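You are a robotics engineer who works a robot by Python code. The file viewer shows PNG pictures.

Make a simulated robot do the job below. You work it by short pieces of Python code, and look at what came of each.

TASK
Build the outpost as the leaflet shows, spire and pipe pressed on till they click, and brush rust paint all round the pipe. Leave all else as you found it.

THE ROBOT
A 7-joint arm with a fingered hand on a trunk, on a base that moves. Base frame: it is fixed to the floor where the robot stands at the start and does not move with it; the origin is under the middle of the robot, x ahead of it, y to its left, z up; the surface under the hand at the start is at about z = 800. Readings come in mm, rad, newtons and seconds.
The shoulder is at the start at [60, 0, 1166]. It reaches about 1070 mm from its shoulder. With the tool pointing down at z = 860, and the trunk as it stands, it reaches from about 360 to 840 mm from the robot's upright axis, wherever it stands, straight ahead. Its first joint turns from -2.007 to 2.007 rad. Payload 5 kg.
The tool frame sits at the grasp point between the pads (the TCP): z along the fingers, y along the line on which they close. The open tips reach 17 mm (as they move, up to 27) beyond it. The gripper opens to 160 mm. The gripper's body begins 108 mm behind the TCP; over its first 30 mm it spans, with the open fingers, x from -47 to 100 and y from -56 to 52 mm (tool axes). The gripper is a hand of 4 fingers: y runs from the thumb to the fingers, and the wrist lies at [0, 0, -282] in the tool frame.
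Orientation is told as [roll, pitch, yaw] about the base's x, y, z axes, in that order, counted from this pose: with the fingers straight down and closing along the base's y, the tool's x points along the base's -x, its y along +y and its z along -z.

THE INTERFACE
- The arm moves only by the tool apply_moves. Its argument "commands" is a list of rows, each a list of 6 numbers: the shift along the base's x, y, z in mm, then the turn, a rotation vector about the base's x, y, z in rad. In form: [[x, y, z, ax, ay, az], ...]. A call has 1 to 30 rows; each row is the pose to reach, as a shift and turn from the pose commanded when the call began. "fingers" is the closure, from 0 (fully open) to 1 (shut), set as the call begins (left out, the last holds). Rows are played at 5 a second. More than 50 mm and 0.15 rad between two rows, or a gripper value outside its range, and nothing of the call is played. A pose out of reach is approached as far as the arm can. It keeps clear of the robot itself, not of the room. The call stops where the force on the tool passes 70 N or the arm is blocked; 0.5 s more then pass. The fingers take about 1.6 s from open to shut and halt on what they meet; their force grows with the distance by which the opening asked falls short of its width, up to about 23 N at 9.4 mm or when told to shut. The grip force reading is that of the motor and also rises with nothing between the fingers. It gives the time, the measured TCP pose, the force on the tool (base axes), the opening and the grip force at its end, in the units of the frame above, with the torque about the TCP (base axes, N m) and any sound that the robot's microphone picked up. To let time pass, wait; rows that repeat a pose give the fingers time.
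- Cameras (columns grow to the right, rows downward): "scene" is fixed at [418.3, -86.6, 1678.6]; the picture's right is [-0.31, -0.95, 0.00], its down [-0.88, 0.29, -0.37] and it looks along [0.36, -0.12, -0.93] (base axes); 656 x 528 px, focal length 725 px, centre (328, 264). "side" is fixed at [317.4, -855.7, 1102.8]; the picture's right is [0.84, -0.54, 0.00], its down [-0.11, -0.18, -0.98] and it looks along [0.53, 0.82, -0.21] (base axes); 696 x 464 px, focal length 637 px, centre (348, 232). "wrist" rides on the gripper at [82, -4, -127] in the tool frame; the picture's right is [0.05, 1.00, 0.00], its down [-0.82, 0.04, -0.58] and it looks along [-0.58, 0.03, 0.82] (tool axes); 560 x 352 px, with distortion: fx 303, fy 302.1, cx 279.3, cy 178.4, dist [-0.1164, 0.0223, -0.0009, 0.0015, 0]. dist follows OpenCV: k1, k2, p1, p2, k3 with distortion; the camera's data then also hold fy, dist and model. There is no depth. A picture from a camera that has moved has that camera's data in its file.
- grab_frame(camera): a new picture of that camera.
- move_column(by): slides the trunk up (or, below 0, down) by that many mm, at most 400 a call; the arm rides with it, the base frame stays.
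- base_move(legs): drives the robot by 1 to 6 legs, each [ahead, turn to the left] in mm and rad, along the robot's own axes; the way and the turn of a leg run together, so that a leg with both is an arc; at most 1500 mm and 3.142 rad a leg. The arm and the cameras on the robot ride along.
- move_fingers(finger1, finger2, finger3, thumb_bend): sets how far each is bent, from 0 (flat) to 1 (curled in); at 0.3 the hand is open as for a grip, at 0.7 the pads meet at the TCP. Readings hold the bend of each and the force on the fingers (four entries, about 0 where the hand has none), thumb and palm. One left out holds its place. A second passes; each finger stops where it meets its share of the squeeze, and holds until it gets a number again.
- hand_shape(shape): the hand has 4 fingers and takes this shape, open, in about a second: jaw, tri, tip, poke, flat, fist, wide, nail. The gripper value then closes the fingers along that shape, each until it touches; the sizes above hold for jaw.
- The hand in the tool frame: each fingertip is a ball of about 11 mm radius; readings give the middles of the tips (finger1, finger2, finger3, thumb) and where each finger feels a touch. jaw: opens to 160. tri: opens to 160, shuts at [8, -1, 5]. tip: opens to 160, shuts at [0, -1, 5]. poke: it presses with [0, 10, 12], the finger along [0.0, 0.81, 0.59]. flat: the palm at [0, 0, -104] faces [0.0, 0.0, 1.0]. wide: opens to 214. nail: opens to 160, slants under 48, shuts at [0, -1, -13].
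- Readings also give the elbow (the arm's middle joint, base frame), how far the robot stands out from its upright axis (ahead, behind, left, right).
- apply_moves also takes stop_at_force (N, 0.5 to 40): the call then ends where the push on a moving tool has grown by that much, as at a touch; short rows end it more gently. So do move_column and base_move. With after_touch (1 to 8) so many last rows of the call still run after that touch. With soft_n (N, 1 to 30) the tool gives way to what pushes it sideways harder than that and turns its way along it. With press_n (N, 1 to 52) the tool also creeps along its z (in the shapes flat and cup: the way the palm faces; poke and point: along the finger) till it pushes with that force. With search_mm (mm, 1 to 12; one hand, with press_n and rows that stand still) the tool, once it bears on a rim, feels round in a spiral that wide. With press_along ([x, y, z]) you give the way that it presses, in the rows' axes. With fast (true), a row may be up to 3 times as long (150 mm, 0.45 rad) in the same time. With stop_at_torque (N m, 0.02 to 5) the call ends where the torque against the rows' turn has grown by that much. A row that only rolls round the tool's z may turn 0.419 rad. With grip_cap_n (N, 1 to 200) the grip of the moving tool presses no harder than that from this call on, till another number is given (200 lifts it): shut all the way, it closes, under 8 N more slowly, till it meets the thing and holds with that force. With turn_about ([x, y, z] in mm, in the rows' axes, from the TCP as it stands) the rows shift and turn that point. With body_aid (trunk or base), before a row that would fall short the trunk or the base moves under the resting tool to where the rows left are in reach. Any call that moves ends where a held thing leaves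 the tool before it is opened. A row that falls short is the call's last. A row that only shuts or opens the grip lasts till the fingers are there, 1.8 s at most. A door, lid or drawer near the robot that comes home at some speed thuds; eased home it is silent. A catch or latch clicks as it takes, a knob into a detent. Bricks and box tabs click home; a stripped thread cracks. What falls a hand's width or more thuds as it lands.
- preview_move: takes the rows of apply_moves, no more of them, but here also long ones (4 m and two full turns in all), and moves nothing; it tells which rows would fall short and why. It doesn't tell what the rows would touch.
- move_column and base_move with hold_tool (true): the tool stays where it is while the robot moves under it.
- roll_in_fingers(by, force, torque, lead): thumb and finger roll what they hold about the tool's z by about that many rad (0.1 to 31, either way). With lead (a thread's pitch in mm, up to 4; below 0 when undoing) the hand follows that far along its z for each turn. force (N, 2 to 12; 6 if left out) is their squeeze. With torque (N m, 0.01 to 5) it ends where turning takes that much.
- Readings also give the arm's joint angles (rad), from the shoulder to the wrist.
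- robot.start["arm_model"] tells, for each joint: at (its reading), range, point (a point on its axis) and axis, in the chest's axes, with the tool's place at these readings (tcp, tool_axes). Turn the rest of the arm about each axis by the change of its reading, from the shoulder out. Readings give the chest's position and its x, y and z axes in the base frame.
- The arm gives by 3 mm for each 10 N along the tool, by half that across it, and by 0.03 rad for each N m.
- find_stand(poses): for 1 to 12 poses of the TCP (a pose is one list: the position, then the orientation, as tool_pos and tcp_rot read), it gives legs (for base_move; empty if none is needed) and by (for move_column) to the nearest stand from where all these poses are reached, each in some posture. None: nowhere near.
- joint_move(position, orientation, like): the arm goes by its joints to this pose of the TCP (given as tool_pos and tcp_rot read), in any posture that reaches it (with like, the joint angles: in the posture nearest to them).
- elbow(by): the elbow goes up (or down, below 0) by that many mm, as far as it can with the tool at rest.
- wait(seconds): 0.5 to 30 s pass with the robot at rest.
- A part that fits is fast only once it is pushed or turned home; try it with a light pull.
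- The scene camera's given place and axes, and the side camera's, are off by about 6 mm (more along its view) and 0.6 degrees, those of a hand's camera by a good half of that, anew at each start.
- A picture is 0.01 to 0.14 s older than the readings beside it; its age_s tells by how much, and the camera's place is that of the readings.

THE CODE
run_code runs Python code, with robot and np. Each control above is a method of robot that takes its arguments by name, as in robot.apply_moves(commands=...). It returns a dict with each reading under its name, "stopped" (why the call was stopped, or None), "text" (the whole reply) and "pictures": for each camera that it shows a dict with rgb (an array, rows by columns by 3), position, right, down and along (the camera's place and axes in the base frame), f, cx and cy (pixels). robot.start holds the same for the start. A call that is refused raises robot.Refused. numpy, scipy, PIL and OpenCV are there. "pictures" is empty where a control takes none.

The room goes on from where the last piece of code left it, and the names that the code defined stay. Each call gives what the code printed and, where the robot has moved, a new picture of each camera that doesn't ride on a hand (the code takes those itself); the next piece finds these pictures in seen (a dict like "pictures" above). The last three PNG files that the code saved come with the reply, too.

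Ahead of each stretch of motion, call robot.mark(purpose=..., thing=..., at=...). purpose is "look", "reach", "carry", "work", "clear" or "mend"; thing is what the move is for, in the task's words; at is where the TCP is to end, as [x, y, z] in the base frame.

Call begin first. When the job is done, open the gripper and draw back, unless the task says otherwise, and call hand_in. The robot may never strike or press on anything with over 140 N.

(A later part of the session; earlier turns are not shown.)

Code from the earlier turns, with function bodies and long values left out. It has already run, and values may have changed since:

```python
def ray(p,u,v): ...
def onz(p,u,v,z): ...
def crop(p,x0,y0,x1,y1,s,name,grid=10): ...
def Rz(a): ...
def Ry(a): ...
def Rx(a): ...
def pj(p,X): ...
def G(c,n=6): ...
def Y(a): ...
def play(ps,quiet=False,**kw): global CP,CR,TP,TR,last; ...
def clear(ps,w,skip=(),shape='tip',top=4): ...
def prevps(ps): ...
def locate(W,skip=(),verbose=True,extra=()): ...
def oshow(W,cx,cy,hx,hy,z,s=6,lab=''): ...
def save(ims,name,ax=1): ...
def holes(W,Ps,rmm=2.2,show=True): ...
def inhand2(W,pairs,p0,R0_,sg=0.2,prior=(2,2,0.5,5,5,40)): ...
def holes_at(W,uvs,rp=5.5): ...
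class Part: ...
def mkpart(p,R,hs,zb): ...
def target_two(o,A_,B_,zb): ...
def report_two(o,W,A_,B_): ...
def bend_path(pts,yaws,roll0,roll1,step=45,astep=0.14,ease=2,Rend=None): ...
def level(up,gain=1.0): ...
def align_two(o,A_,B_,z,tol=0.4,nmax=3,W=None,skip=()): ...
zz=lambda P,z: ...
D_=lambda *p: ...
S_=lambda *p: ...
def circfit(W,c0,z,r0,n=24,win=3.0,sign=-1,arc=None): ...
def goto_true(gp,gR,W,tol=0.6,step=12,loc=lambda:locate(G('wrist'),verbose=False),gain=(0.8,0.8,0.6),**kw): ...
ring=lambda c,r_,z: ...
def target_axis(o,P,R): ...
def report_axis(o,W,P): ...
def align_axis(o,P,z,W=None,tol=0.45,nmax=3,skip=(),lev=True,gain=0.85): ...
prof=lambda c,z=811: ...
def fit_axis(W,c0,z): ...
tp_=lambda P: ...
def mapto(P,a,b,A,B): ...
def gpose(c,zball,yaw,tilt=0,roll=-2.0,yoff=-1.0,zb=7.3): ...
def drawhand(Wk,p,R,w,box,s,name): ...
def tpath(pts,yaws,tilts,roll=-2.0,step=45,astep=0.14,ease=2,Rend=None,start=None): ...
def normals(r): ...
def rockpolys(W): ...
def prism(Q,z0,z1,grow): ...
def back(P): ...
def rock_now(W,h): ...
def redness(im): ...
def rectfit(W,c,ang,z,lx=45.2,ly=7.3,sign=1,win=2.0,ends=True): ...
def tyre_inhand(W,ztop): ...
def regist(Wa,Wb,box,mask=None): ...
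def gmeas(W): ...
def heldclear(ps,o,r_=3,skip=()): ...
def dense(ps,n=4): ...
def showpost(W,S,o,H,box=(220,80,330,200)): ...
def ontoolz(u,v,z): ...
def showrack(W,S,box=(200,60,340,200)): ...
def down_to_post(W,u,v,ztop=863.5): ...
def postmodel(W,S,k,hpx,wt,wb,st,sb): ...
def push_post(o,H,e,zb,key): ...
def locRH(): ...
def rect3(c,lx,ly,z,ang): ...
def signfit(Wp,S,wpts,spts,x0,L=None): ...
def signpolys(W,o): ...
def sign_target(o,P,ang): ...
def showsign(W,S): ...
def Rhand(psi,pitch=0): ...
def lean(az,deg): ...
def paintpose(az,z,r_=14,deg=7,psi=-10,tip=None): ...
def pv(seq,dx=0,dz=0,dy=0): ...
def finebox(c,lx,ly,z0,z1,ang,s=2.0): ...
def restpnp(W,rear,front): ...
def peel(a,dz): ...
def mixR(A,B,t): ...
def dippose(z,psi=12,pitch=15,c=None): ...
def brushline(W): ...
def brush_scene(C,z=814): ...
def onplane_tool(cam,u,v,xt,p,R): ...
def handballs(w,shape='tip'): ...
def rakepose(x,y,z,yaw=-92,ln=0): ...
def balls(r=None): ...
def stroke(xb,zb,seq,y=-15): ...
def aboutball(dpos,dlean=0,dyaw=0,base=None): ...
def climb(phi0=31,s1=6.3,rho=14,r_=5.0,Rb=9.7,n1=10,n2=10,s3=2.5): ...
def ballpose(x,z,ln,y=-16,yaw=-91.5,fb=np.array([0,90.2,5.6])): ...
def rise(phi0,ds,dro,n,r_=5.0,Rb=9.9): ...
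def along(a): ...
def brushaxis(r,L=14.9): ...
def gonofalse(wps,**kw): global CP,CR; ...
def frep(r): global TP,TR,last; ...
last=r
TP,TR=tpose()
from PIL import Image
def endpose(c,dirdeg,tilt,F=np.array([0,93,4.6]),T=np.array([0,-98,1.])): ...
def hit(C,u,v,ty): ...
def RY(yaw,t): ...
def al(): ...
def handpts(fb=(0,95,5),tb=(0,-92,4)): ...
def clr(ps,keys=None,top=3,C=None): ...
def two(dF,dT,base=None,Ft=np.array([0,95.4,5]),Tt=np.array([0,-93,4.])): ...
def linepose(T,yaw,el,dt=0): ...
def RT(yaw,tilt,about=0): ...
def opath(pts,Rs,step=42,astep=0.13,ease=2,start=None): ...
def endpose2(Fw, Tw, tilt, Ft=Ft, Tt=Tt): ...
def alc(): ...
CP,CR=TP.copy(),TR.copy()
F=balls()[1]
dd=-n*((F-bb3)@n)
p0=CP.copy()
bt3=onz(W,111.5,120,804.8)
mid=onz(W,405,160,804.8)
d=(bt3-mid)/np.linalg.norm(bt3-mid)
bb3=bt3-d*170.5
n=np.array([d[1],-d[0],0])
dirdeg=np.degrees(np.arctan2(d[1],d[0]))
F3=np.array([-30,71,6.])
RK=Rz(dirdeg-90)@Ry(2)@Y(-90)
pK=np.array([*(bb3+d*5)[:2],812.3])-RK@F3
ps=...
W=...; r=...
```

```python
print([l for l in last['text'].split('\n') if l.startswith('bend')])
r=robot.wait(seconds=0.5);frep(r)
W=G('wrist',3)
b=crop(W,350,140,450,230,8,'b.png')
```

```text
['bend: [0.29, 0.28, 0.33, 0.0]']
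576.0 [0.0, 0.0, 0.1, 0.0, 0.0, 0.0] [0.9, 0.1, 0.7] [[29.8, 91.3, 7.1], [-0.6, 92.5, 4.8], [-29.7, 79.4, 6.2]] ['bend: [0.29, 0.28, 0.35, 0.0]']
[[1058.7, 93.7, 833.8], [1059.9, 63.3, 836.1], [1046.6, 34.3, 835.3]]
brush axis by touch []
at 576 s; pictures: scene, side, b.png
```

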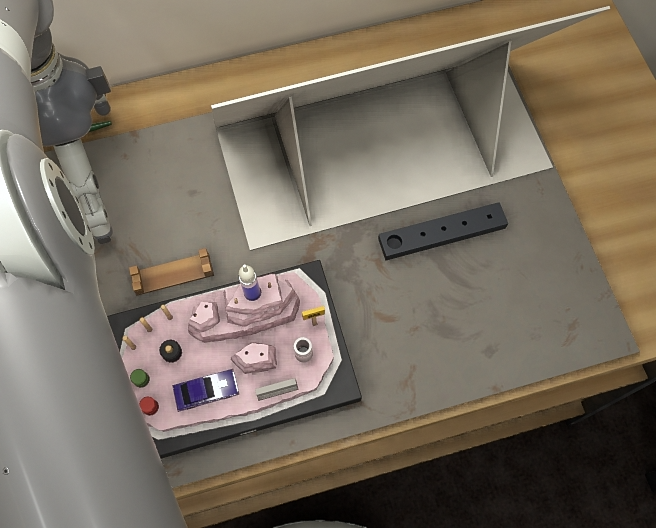

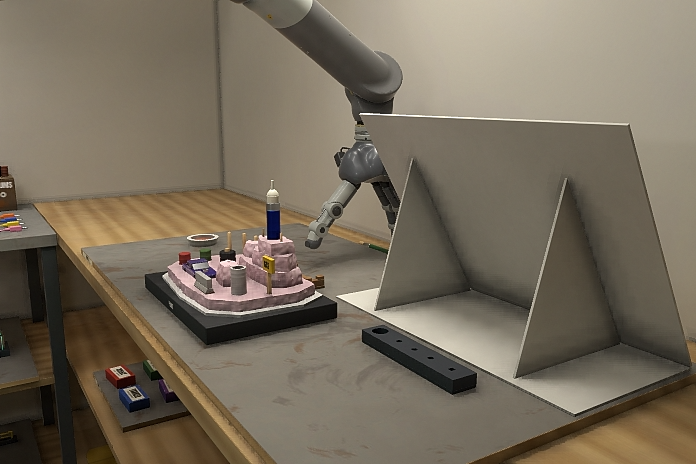

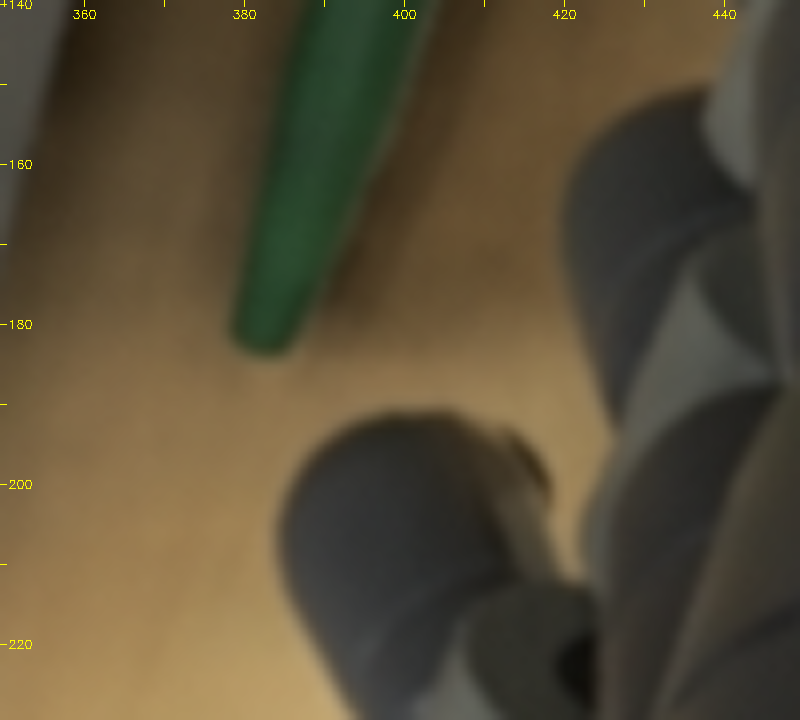

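```python
bb3=onz(W,382.7,182.6,804.8);m2=onz(W,396.5,140,804.8);print(bb3,m2)
tgt=bb3+d*5+[-1.0,0,0];tgt[2]=824
cur=TP+TR@F3;p1=CP+tgt-cur
r=play([(CP+(p1-CP)*s,CR) for s in (0.3,0.65,0.9,1,1)]);frep(r)
W=G('wrist',3)
b=crop(W,340,130,450,230,8,'b.png')
```

```text
[1044.5   30.   804.8] [1044.9   63.7  804.8]
t 577.2 true [974.   68.1 832.3] err [-0.3  0.8  1.4] [ 0.  3. -5.] F [0.3, 0.2, -0.5] w 191.5 grip 0.1 ff [0.0, 0.0, 0.1, 0.0, 0.0, 0.0] 
577.2 [0.0, 0.0, 0.1, 0.0, 0.0, 0.0] [0.3, 0.2, -0.5] [[29.8, 91.3, 7.1], [-0.6, 92.5, 4.8], [-30.1, 70.7, 5.9]] ['bend: [0.29, 0.28, 0.4, 0.0]']
[[1065.2, 97.3, 821.8], [1066.3, 66.8, 824.0], [1044.2, 37.5, 823.8]]
brush axis by touch []
at 577 s; pictures: scene, side, b.png
```

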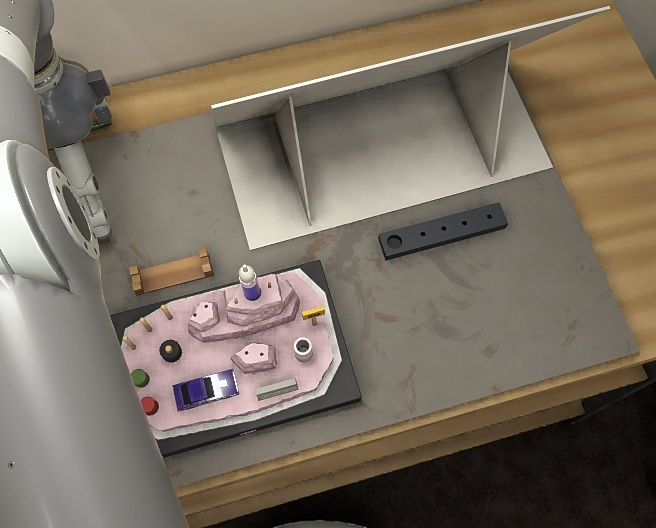

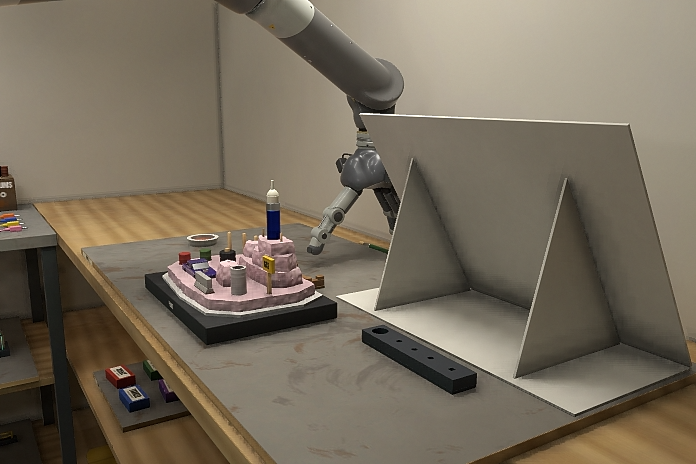

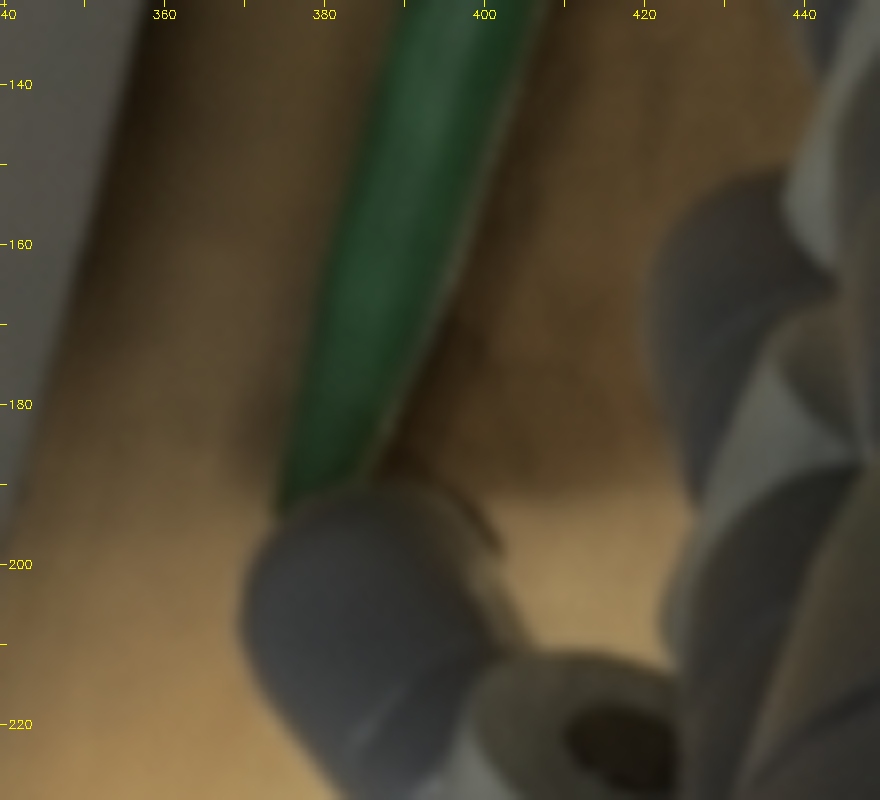

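```python
def aboutpt(pt,dpos,D,base=None):
    p,R=(CP,CR) if base is None else base;c=p+R@pt
    return c+np.array(dpos,float)-D@R@pt,D@R
b0=(CP.copy(),CR.copy())
ps=[aboutpt(F3,dp,Rx(a),b0) for dp,a in (((0,-1.5,-3),1.2),((-0.3,-2,-6),2.4),((-1,-2,-9),2.4),((-2,-2,-11.3),2.4))]
r=play(ps);frep(r)
W=G('wrist',3);D=G('side',4)
Image.fromarray(W['rgb'].astype('u1')).resize((1120,704),Image.LANCZOS).save('w.png')
b=crop(D,330,215,410,270,10,'b.png')
```

```text
t 578.5 true [972.   65.2 825. ] err [-0.3  0.2  4.1] [-5. -8. -1.] F [-0.1, -0.3, 6.8] w 189.9 grip 3.2 ff [0.0, 0.0, 6.1, 0.0, 0.1, 0.0] 
   >> touch: [-, -, [-28.9, 70.7, 14.5], -]
578.5 [0.0, 0.0, 6.1, 0.0, 0.1, 0.0] [-0.1, -0.3, 6.8] [[29.8, 91.3, 7.1], [-0.6, 92.5, 4.8], [-30.1, 70.7, 5.9]] ['bend: [0.29, 0.28, 0.4, 0.0]', 'touch: [-, -, [-28.9, 70.7, 14.5], -]']
[[1063.2, 95.0, 816.6], [1064.3, 64.6, 817.7], [1042.4, 35.2, 816.1]]
n [-0.   0.2 -1. ] len 8.7 az 98 el -80
brush axis by touch [[1042.0, 37.8, 801.4]]
at 578 s; pictures: scene, side, w.png, b.png
```

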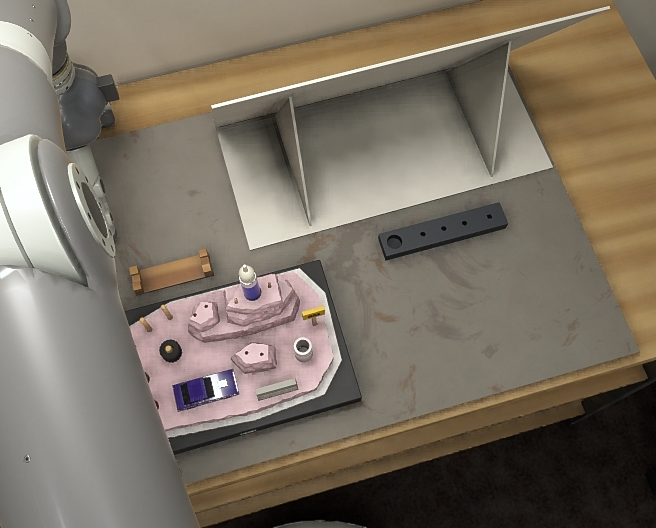

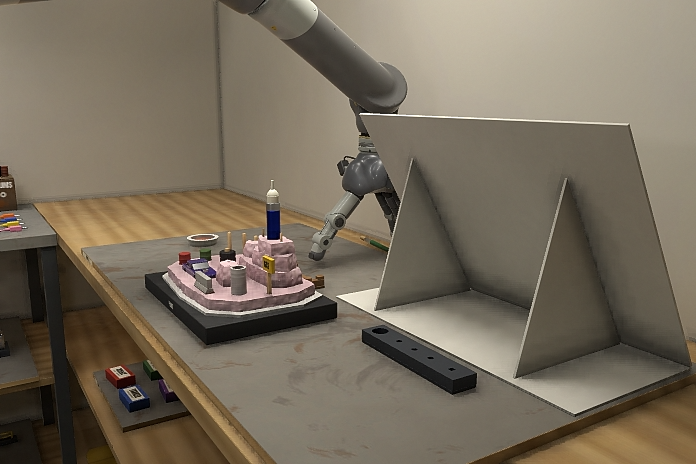

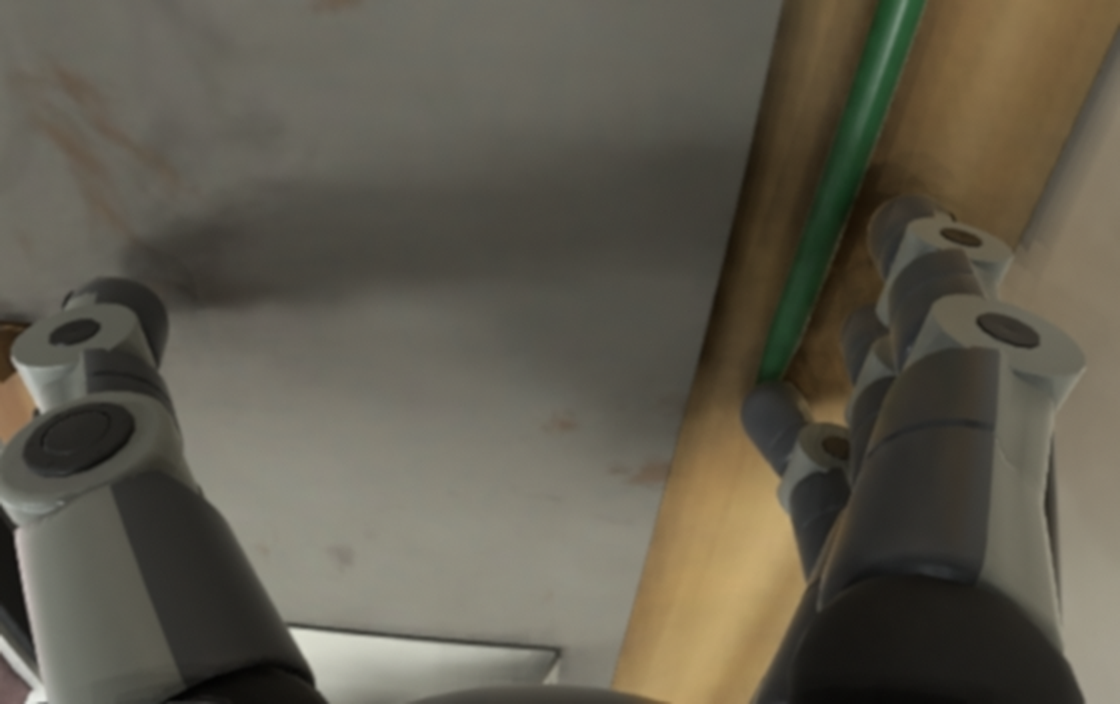

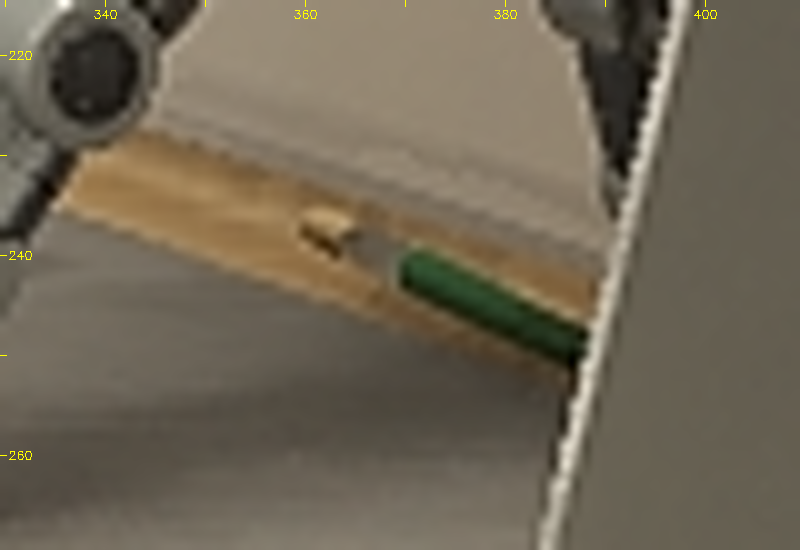

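```python
def shaft(W,uvs,Dc,pix):
    r1=ray(W,*uvs[0]);r2=ray(W,*uvs[1]);nn=np.cross(r1[1],r2[1]);out=[]
    for uv in pix:
        o,dd=ray(Dc,*uv);out.append(o+dd*((r1[0]-o)@nn)/(dd@nn))
    return np.round(out,1)
print(shaft(W,[(450.5,1),(385,188)],D,[(360,235.5),(369.7,241.3),(385,248)]))
print(pj(D,[bt3,bt3-d*38,bt3+[0,0,13]]))
print(onz(D,340,237,812),onz(D,380,250.5,812))
```

```text
[[1047.3  201.   816.5]
 [1048.2  167.8  810.4]
 [1046.4  113.6  807.5]]
[[358.5 241.2]
 [369.2 244.7]
 [358.5 235. ]]
[1016.4  229.2  812. ] [1015.2   87.9  812. ]
at 578 s; pictures: none, as the robot has not moved
```

```python
b0=(CP.copy(),CR.copy())
r=play([aboutpt(F3,(0,0,0.3),Rx(-2.3),b0),aboutpt(F3,(0,0,0.8),Rx(-4.6),b0)]);frep(r)
```

```text
t 579.3 true [972.1  66.  823.2] err [-0.2  0.4  4. ] [  1. -11.  -5.] F [-1.1, -0.5, 3.6] w 189.9 grip 2.0 ff [0.0, 0.0, 3.6, 0.1, 0.0, 0.1] 
   >> touch: [-, -, [-29.3, 70.6, 15.4], -]
579.3 [0.0, 0.0, 3.6, 0.1, 0.0, 0.1] [-1.1, -0.5, 3.6] [[29.8, 91.3, 7.1], [-0.6, 92.5, 4.8], [-30.1, 70.7, 5.9]] ['bend: [0.29, 0.28, 0.4, 0.0]', 'touch: [-, -, [-29.3, 70.6, 15.4], -]']
[[1063.5, 94.7, 812.8], [1064.5, 64.4, 816.2], [1042.4, 35.1, 816.8]]
n [-0.   0.1 -1. ] len 9.5 az 126 el -87
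brush axis by touch [[1041.9, 35.8, 801.9]]
at 579 s; pictures: scene, side
```

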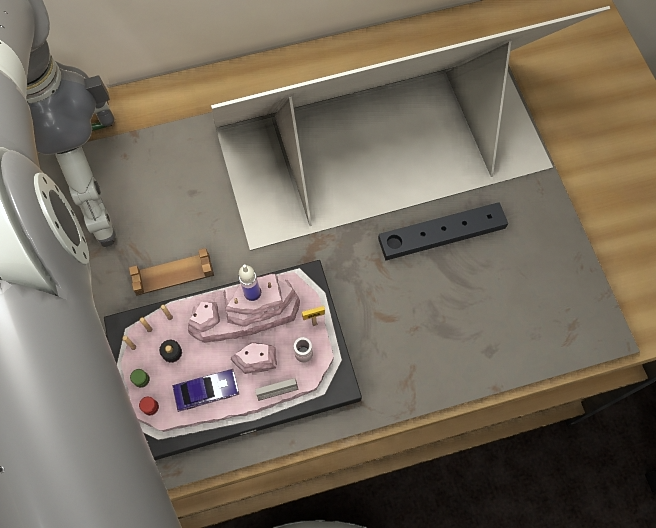

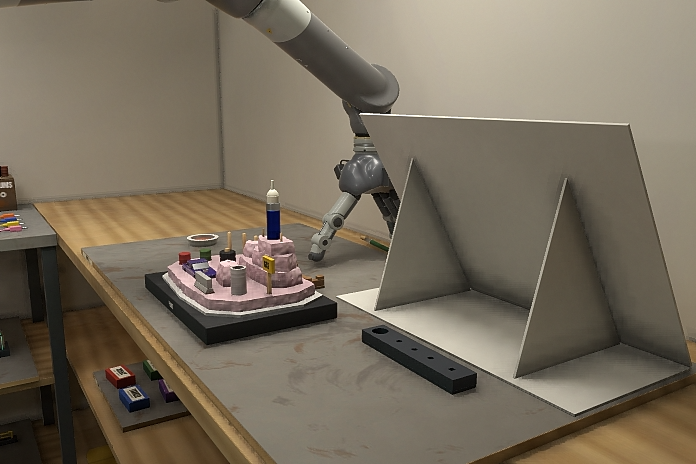

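```python
r=robot.move_fingers(finger1=0.38);frep(r)
r=robot.wait(seconds=0.5);frep(r)
W=G('wrist',3);D=G('side',4)
Image.fromarray(W['rgb'].astype('u1')).resize((1120,704),Image.LANCZOS).save('w.png')
b=crop(D,320,215,400,270,10,'b.png')
```

```text
580.1 [0.0, 0.0, 3.8, 0.1, 0.0, 0.1] [-0.1, 0.1, 3.8] [[30.2, 93.0, 3.9], [-0.6, 92.5, 4.8], [-30.1, 70.7, 5.9]] ['bend: [0.28, 0.28, 0.4, 0.0]', 'touch: [-, -, [-28.9, 71.0, 15.5], -]']
[[1065.1, 95.2, 816.0], [1064.3, 64.4, 816.2], [1042.3, 35.1, 816.8]]
n [ 0.   0.1 -1. ] len 9.7 az 85 el -85
brush axis by touch [[1042.4, 36.4, 801.9]]
580.6 [0.0, 0.0, 3.8, 0.0, 0.0, 0.1] [0.2, -0.7, 3.8] [[30.0, 91.0, 5.1], [-0.6, 92.5, 4.8], [-30.1, 70.7, 5.9]] ['bend: [0.3, 0.28, 0.4, 0.0]', 'touch: [-, -, [-29.2, 71.2, 15.2], -]']
[[1063.0, 95.0, 814.8], [1064.3, 64.4, 816.2], [1042.3, 35.1, 816.8]]
n [ 0.   0.1 -1. ] len 9.4 az 63 el -86
brush axis by touch [[1042.7, 35.9, 801.9]]
at 581 s; pictures: scene, side, w.png, b.png
```

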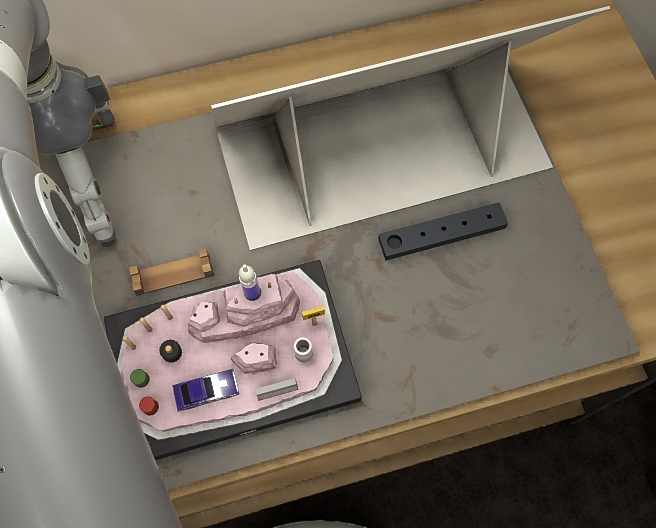

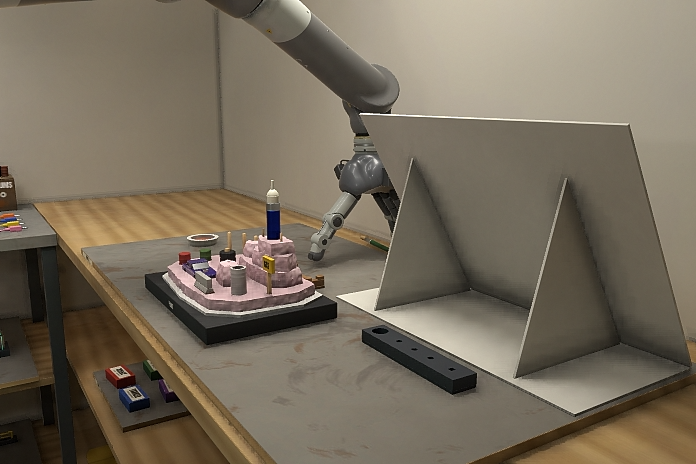

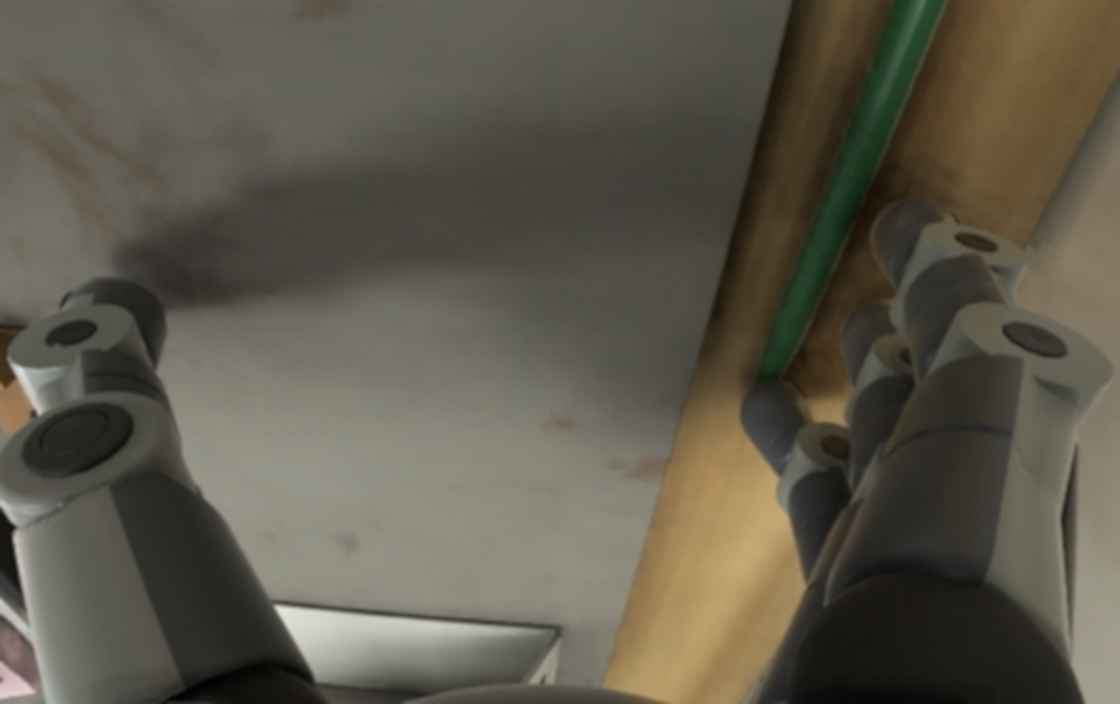

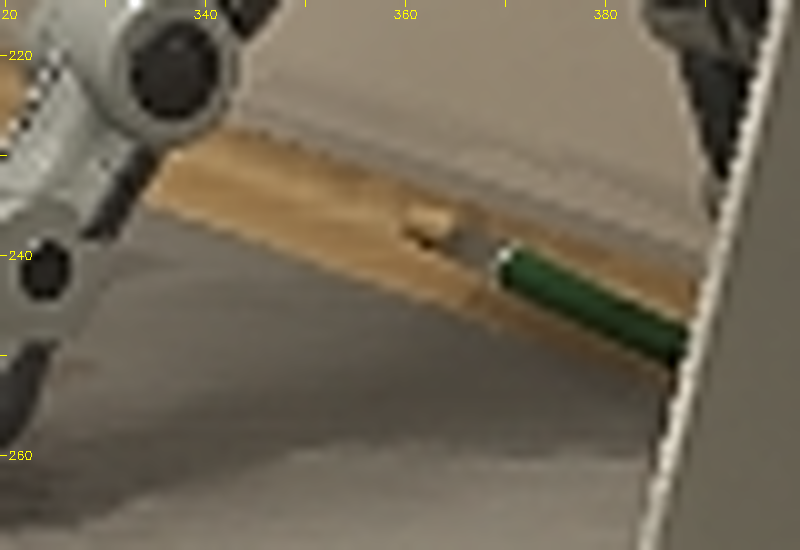

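```python
for i in range(2):
    r=robot.wait(seconds=1.0);frep(r)
W=G('wrist',3);D=G('side',4)
Image.fromarray(W['rgb'].astype('u1')).resize((1120,704),Image.LANCZOS).save('w.png')
b=crop(D,320,215,400,270,10,'b.png')
```

```text
581.6 [0.2, 0.0, 3.8, 0.1, 0.0, 0.0] [-0.2, -0.5, 3.5] [[29.7, 84.8, 5.9], [-0.6, 92.5, 4.8], [-30.1, 70.7, 5.9]] ['bend: [0.33, 0.28, 0.4, 0.27]', 'touch: [-, -, [-29.4, 70.1, 15.1], -]']
[[1056.9, 94.7, 814.2], [1064.4, 64.4, 816.3], [1042.4, 35.1, 816.8]]
n [-0.1  0.  -1. ] len 9.2 az 156 el -84
brush axis by touch [[1041.1, 35.6, 802.0]]
582.6 [0.2, 0.1, 3.3, 0.0, 0.0, 0.1] [0.2, -0.8, 3.7] [[30.2, 79.6, 5.7], [-0.6, 92.5, 4.8], [-30.1, 70.7, 5.9]] ['bend: [0.36, 0.28, 0.4, 0.29]', 'touch: [-, -, [-28.8, 71.2, 15.2], -]']
[[1051.8, 95.4, 814.6], [1064.5, 64.5, 816.4], [1042.5, 35.2, 816.9]]
n [ 0.   0.1 -1. ] len 9.4 az 73 el -84
brush axis by touch [[1042.9, 36.7, 802.1]]
at 583 s; pictures: scene, side, w.png, b.png
```

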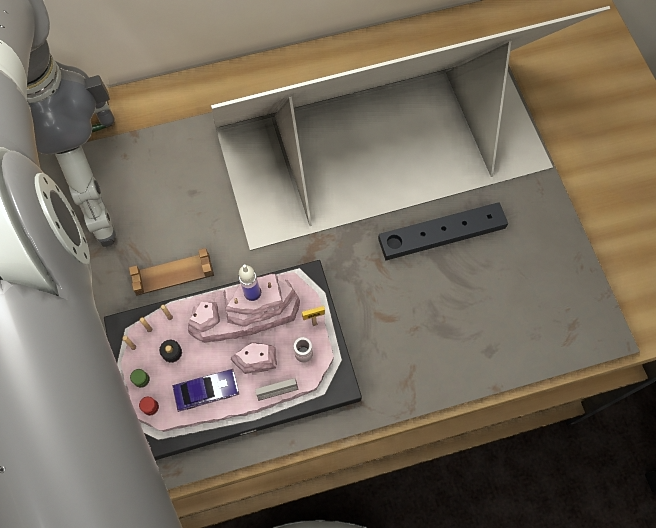

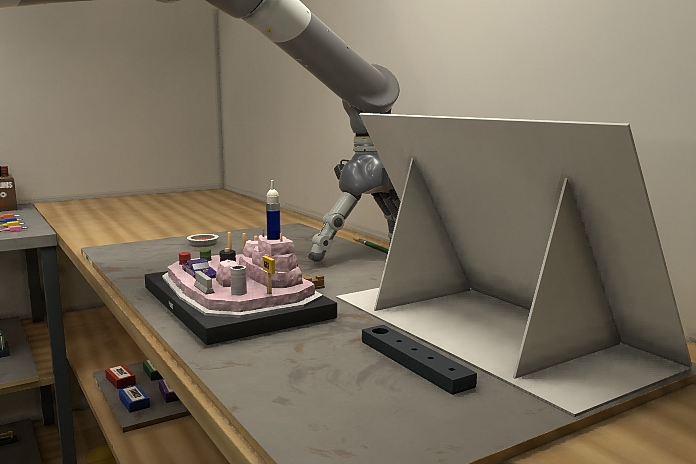

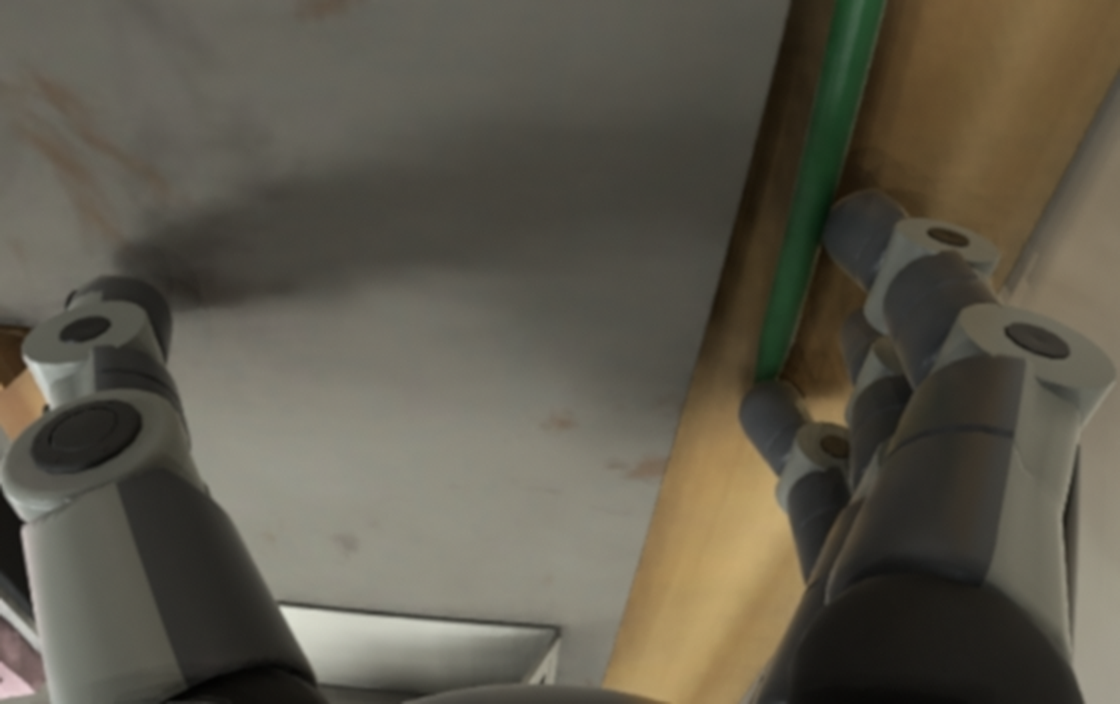

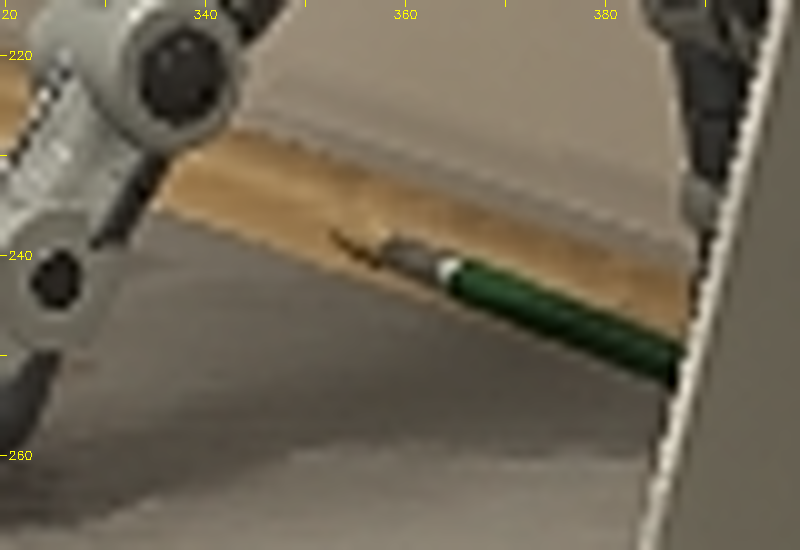

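```python
b0=(CP.copy(),CR.copy())
r=play([aboutpt(F3,(0,0,-0.5),Rx(-2.8),b0)]);frep(r)
r=robot.move_fingers(finger1=0.46);frep(r)
r=robot.wait(seconds=1.0);frep(r)
W=G('wrist',3);D=G('side',4)
Image.fromarray(W['rgb'].astype('u1')).resize((1120,704),Image.LANCZOS).save('w.png')
b=crop(D,320,215,400,270,10,'b.png')
```

```text
t 583.6 true [973.3  66.2 821.9] err [1.  1.  0.2] [  1. -22.  -5.] F [0.6, 0.2, 1.9] w 170.8 grip 1.1 ff [1.6, 0.0, 0.0, 0.0, 0.0, 0.1] STOP stopped in row 1: the held thing left the tool; the commanded pose is 
   >> touch: [[36.9, 78.1, 17.0], -, -, -]
583.6 [1.6, 0.0, 0.0, 0.0, 0.0, 0.1] [0.6, 0.2, 1.9] [[30.3, 72.7, 6.2], [-0.6, 92.5, 4.8], [-29.6, 71.4, 7.2]] ['bend: [0.39, 0.28, 0.4, 0.31]', 'touch: [[36.9, 78.1, 17.0], -, -, -]']
[[1046.2, 95.1, 812.2], [1065.7, 64.2, 816.0], [1044.3, 35.3, 816.4]]
n [ 0.4  0.4 -0.8] len 13.8 az 46 el -56
brush axis by touch [[1051.9, 101.1, 799.8]]
585.0 [2.6, 0.0, 0.0, 0.0, 0.0, 0.1] [1.2, 0.1, 3.1] [[30.7, 69.3, 6.9], [-0.6, 92.5, 4.8], [-29.6, 71.4, 7.2]] ['bend: [0.41, 0.28, 0.4, 0.31]', 'touch: [[37.4, 73.1, 17.8], -, -, -]']
[[1042.9, 95.5, 812.0], [1065.8, 64.2, 816.5], [1044.4, 35.4, 816.8]]
n [ 0.3  0.4 -0.9] len 13.3 az 57 el -59
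brush axis by touch [[1047.1, 101.9, 799.2]]
586.0 [2.6, 0.0, 0.0, 0.1, 0.1, 0.0] [1.0, -0.8, 3.1] [[30.7, 69.3, 6.9], [-0.6, 92.5, 4.8], [-29.6, 71.4, 7.2]] ['bend: [0.41, 0.28, 0.4, 0.3]', 'touch: [[37.1, 74.7, 18.3], -, -, -]']
[[1042.9, 95.5, 812.0], [1065.8, 64.2, 816.5], [1044.4, 35.4, 816.8]]
n [ 0.4  0.4 -0.8] len 14.1 az 45 el -58
brush axis by touch [[1048.5, 101.1, 799.4]]
at 586 s; pictures: scene, side, w.png, b.png
```

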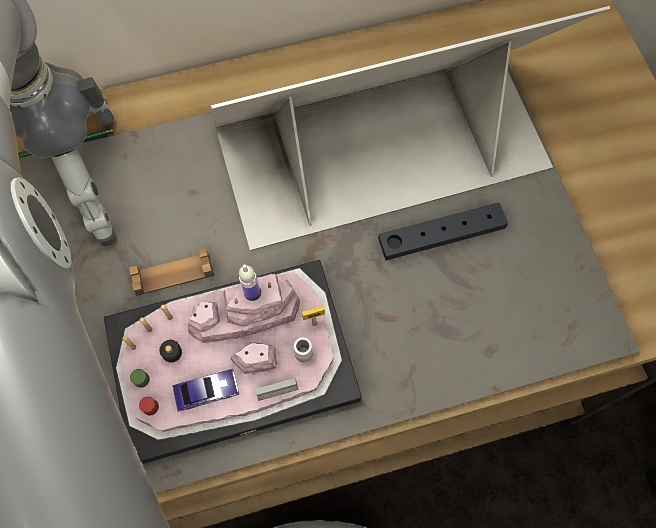

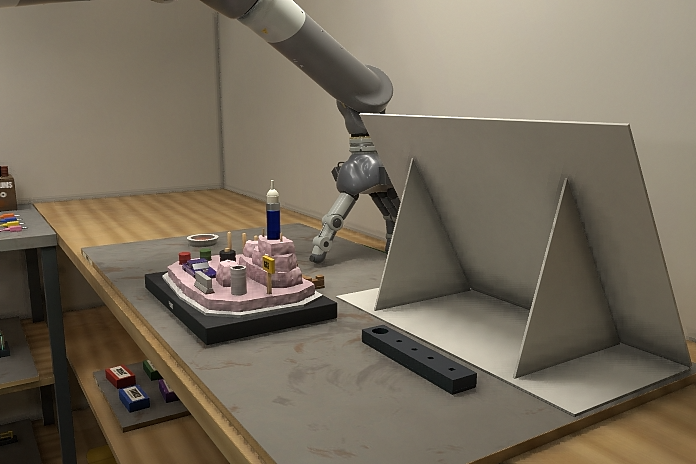

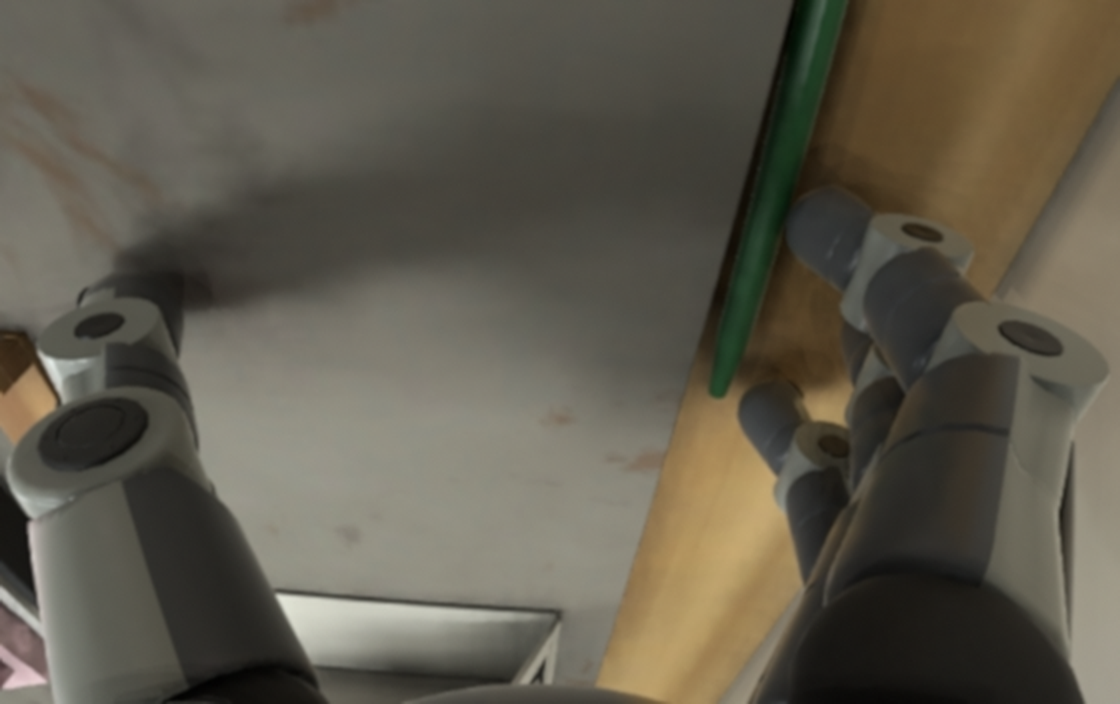

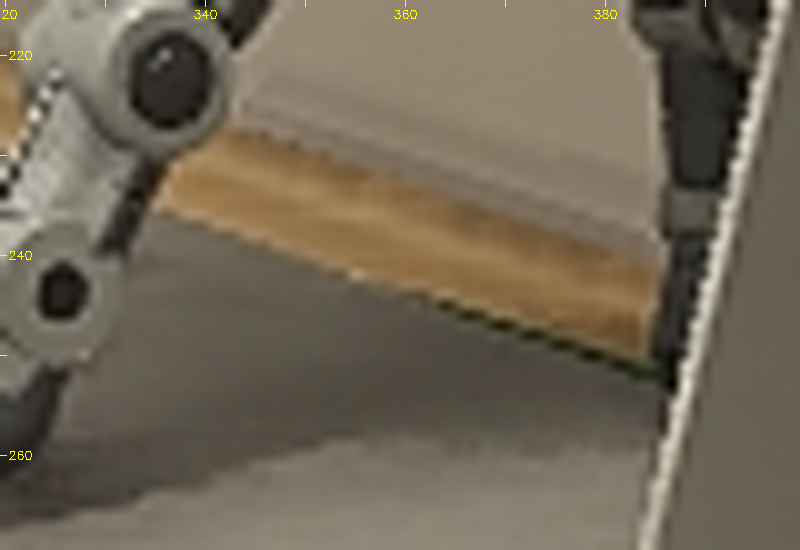

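```python
bb3=onz(W,359.5,197.5,804.8);m2=onz(W,409.5,2,804.8);d=(m2-bb3)/np.linalg.norm(m2-bb3);print(bb3,m2,np.degrees(np.arctan2(d[1],d[0])))
D=G('side',3);print('board corners',onz(D,82,247,812),onz(D,295,223.5,812))
CP,CR=TP.copy(),TR.copy()
robot.mark(purpose='mend',thing='brush',at=[935,112,835])
RK=Ry(1.5)@Y(-90.5)
r=gonofalse([(CP+[1,0,4],CR),(CP+[0,3,17],mixR(CR,RK,0.5))],step=10)
r=robot.move_fingers(finger1=0.3,finger2=0.3,finger3=0.3)
r=play(opath([(955,90,842),(932,112,838)],[RK,RK],step=18,ease=1));frep(r)
W=G('wrist',3)
Image.fromarray(W['rgb'].astype('u1')).resize((1120,704),Image.LANCZOS).save('w.png')
```

```text
[1031.1   29.6  804.8] [1028.7  143.2  804.8] 91.22238526038092
board corners [552.1 435.4 812. ] [1008.3  407.   812. ]
t 587.0 true [972.4  70.2 838.2] err [-1.   0.9 -1.1] [ 4.  6. -2.] F [-0.7, 0.4, -0.1] w 162.9 grip 0.1 ff [0.0, 0.0, 0.0, 0.0, 0.0, 0.1] 
t 589.9 true [930.3 110.2 837.3] err [-1.7 -1.8 -0.7] [ 2.  7. -3.] F [0.4, 1.2, -0.3] w 177.8 grip 0.0 ff [0.2, 0.0, 0.0, 0.0, 0.1, 0.0] 
589.9 [0.2, 0.0, 0.0, 0.0, 0.1, 0.0] [0.4, 1.2, -0.3] [[30.8, 79.8, 8.1], [-0.5, 91.4, 6.2], [-30.0, 83.3, 7.2]] ['bend: [0.35, 0.3, 0.33, 0.0]']
[[1010.1, 140.1, 826.6], [1021.4, 108.7, 828.1], [1012.9, 79.3, 827.3]]
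brush axis by touch []
at 590 s; pictures: scene, side, w.png
```

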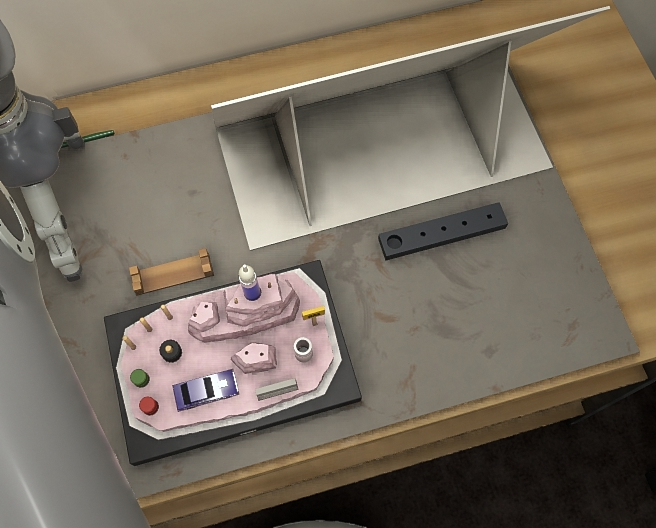

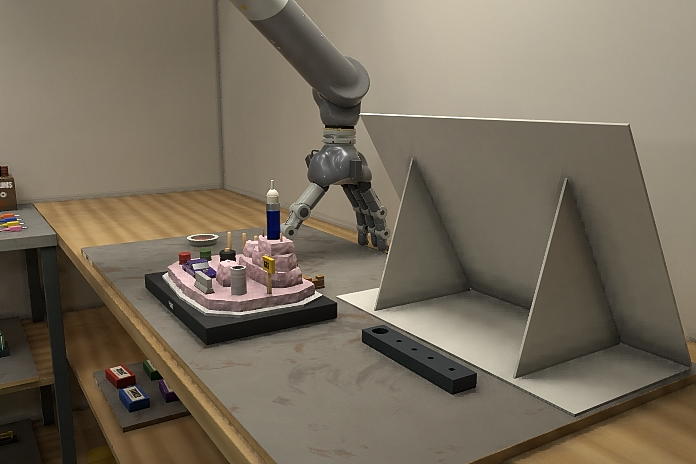

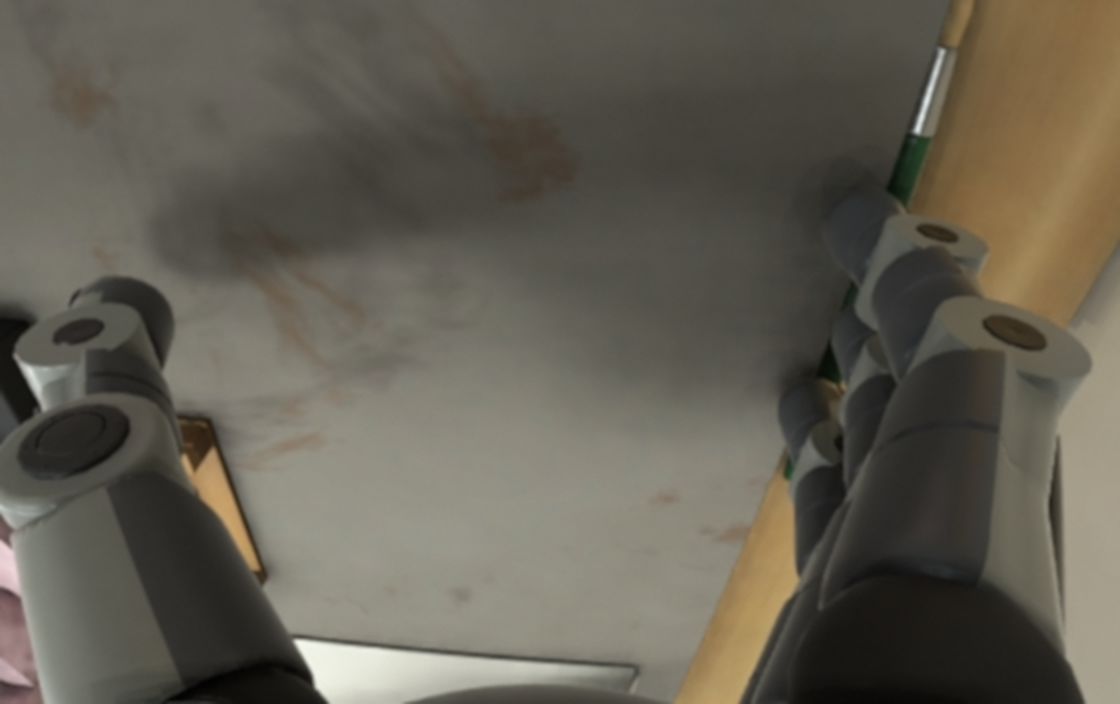

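```python
r=robot.wait(seconds=1.8);frep(r)
W=G('wrist',3);S=G('scene',3)
crop(W,380,0,520,260,4,'w.png')
print(onz(W,474,22,804.8),onz(W,459.5,68,804.8),onz(W,472,3,812),onz(W,380,260,812),brush_scene(S,805))
```

```text
591.6 [0.1, 0.0, 0.0, 0.1, 0.1, 0.1] [-0.1, 0.2, 0.1] [[30.1, 90.0, 6.6], [-0.5, 91.4, 6.2], [-30.4, 90.0, 5.9]] ['bend: [0.3, 0.3, 0.3, 0.0]']
[[1020.2, 139.6, 827.4], [1021.2, 109.0, 827.7], [1019.5, 79.1, 828.0]]
brush axis by touch []
[1027.4  182.2  804.8] [1027.8  158.9  804.8] [1019.4  190.8  812. ] [1017.8   11.5  812. ] (array([1027.1,   74. ]), array([1026. ,   32.1]), 88.6)
at 592 s; pictures: scene, side, w.png
```

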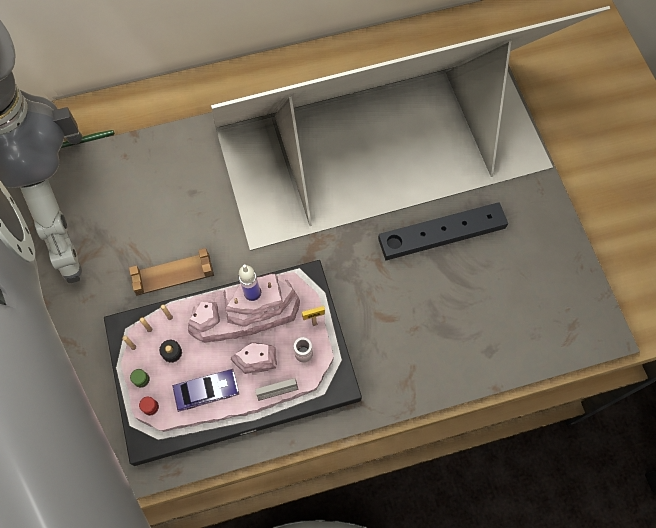

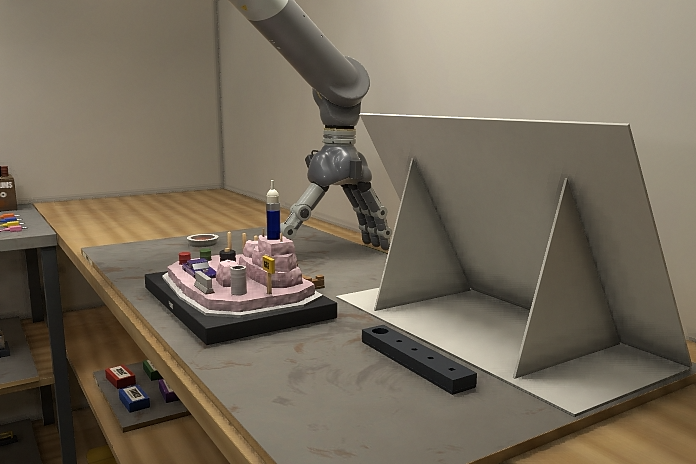

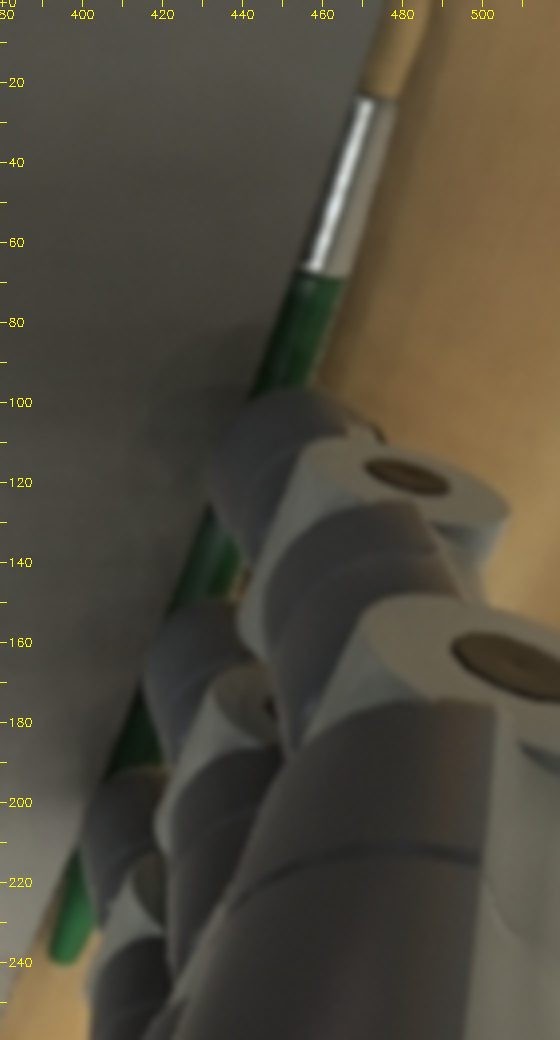

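```python
robot.mark(purpose='mend',thing='brush',at=[966,112,832])
y0=CP[1]
seq=[(929,833),(928.5,830),(932,827),(936,825.6),(941,824.9),(947,824.4),(952,824.2),(958,826),(964,832)]
r=play([(np.array([x+2.8,y0,z+0.5],float),CR) for x,z in seq])
frep(r)
W=G('wrist',3);S=G('scene',3);print(brush_scene(S,805))
Image.fromarray(W['rgb'].astype('u1')).resize((1120,704),Image.LANCZOS).save('w.png')
```

```text
t 593.8 true [967.1 111.6 832. ] err [ 0.3 -0.4 -0.5] [ 3.  8. -2.] F [0.5, -0.6, 0.3] w 191.4 grip 0.1 ff [0.0, 0.0, 0.0, 0.0, 0.0, 0.0] 
593.8 [0.0, 0.0, 0.0, 0.0, 0.0, 0.0] [0.5, -0.6, 0.3] [[29.8, 91.1, 5.8], [-0.5, 91.4, 6.2], [-30.4, 90.0, 5.9]] ['bend: [0.3, 0.3, 0.3, 0.0]']
[[1058.2, 140.5, 823.2], [1058.2, 110.2, 822.7], [1056.5, 80.3, 822.9]]
brush axis by touch []
(array([1030.9,  111.5]), array([1031.9,   32.4]), 90.7)
at 594 s; pictures: scene, side, w.png
```

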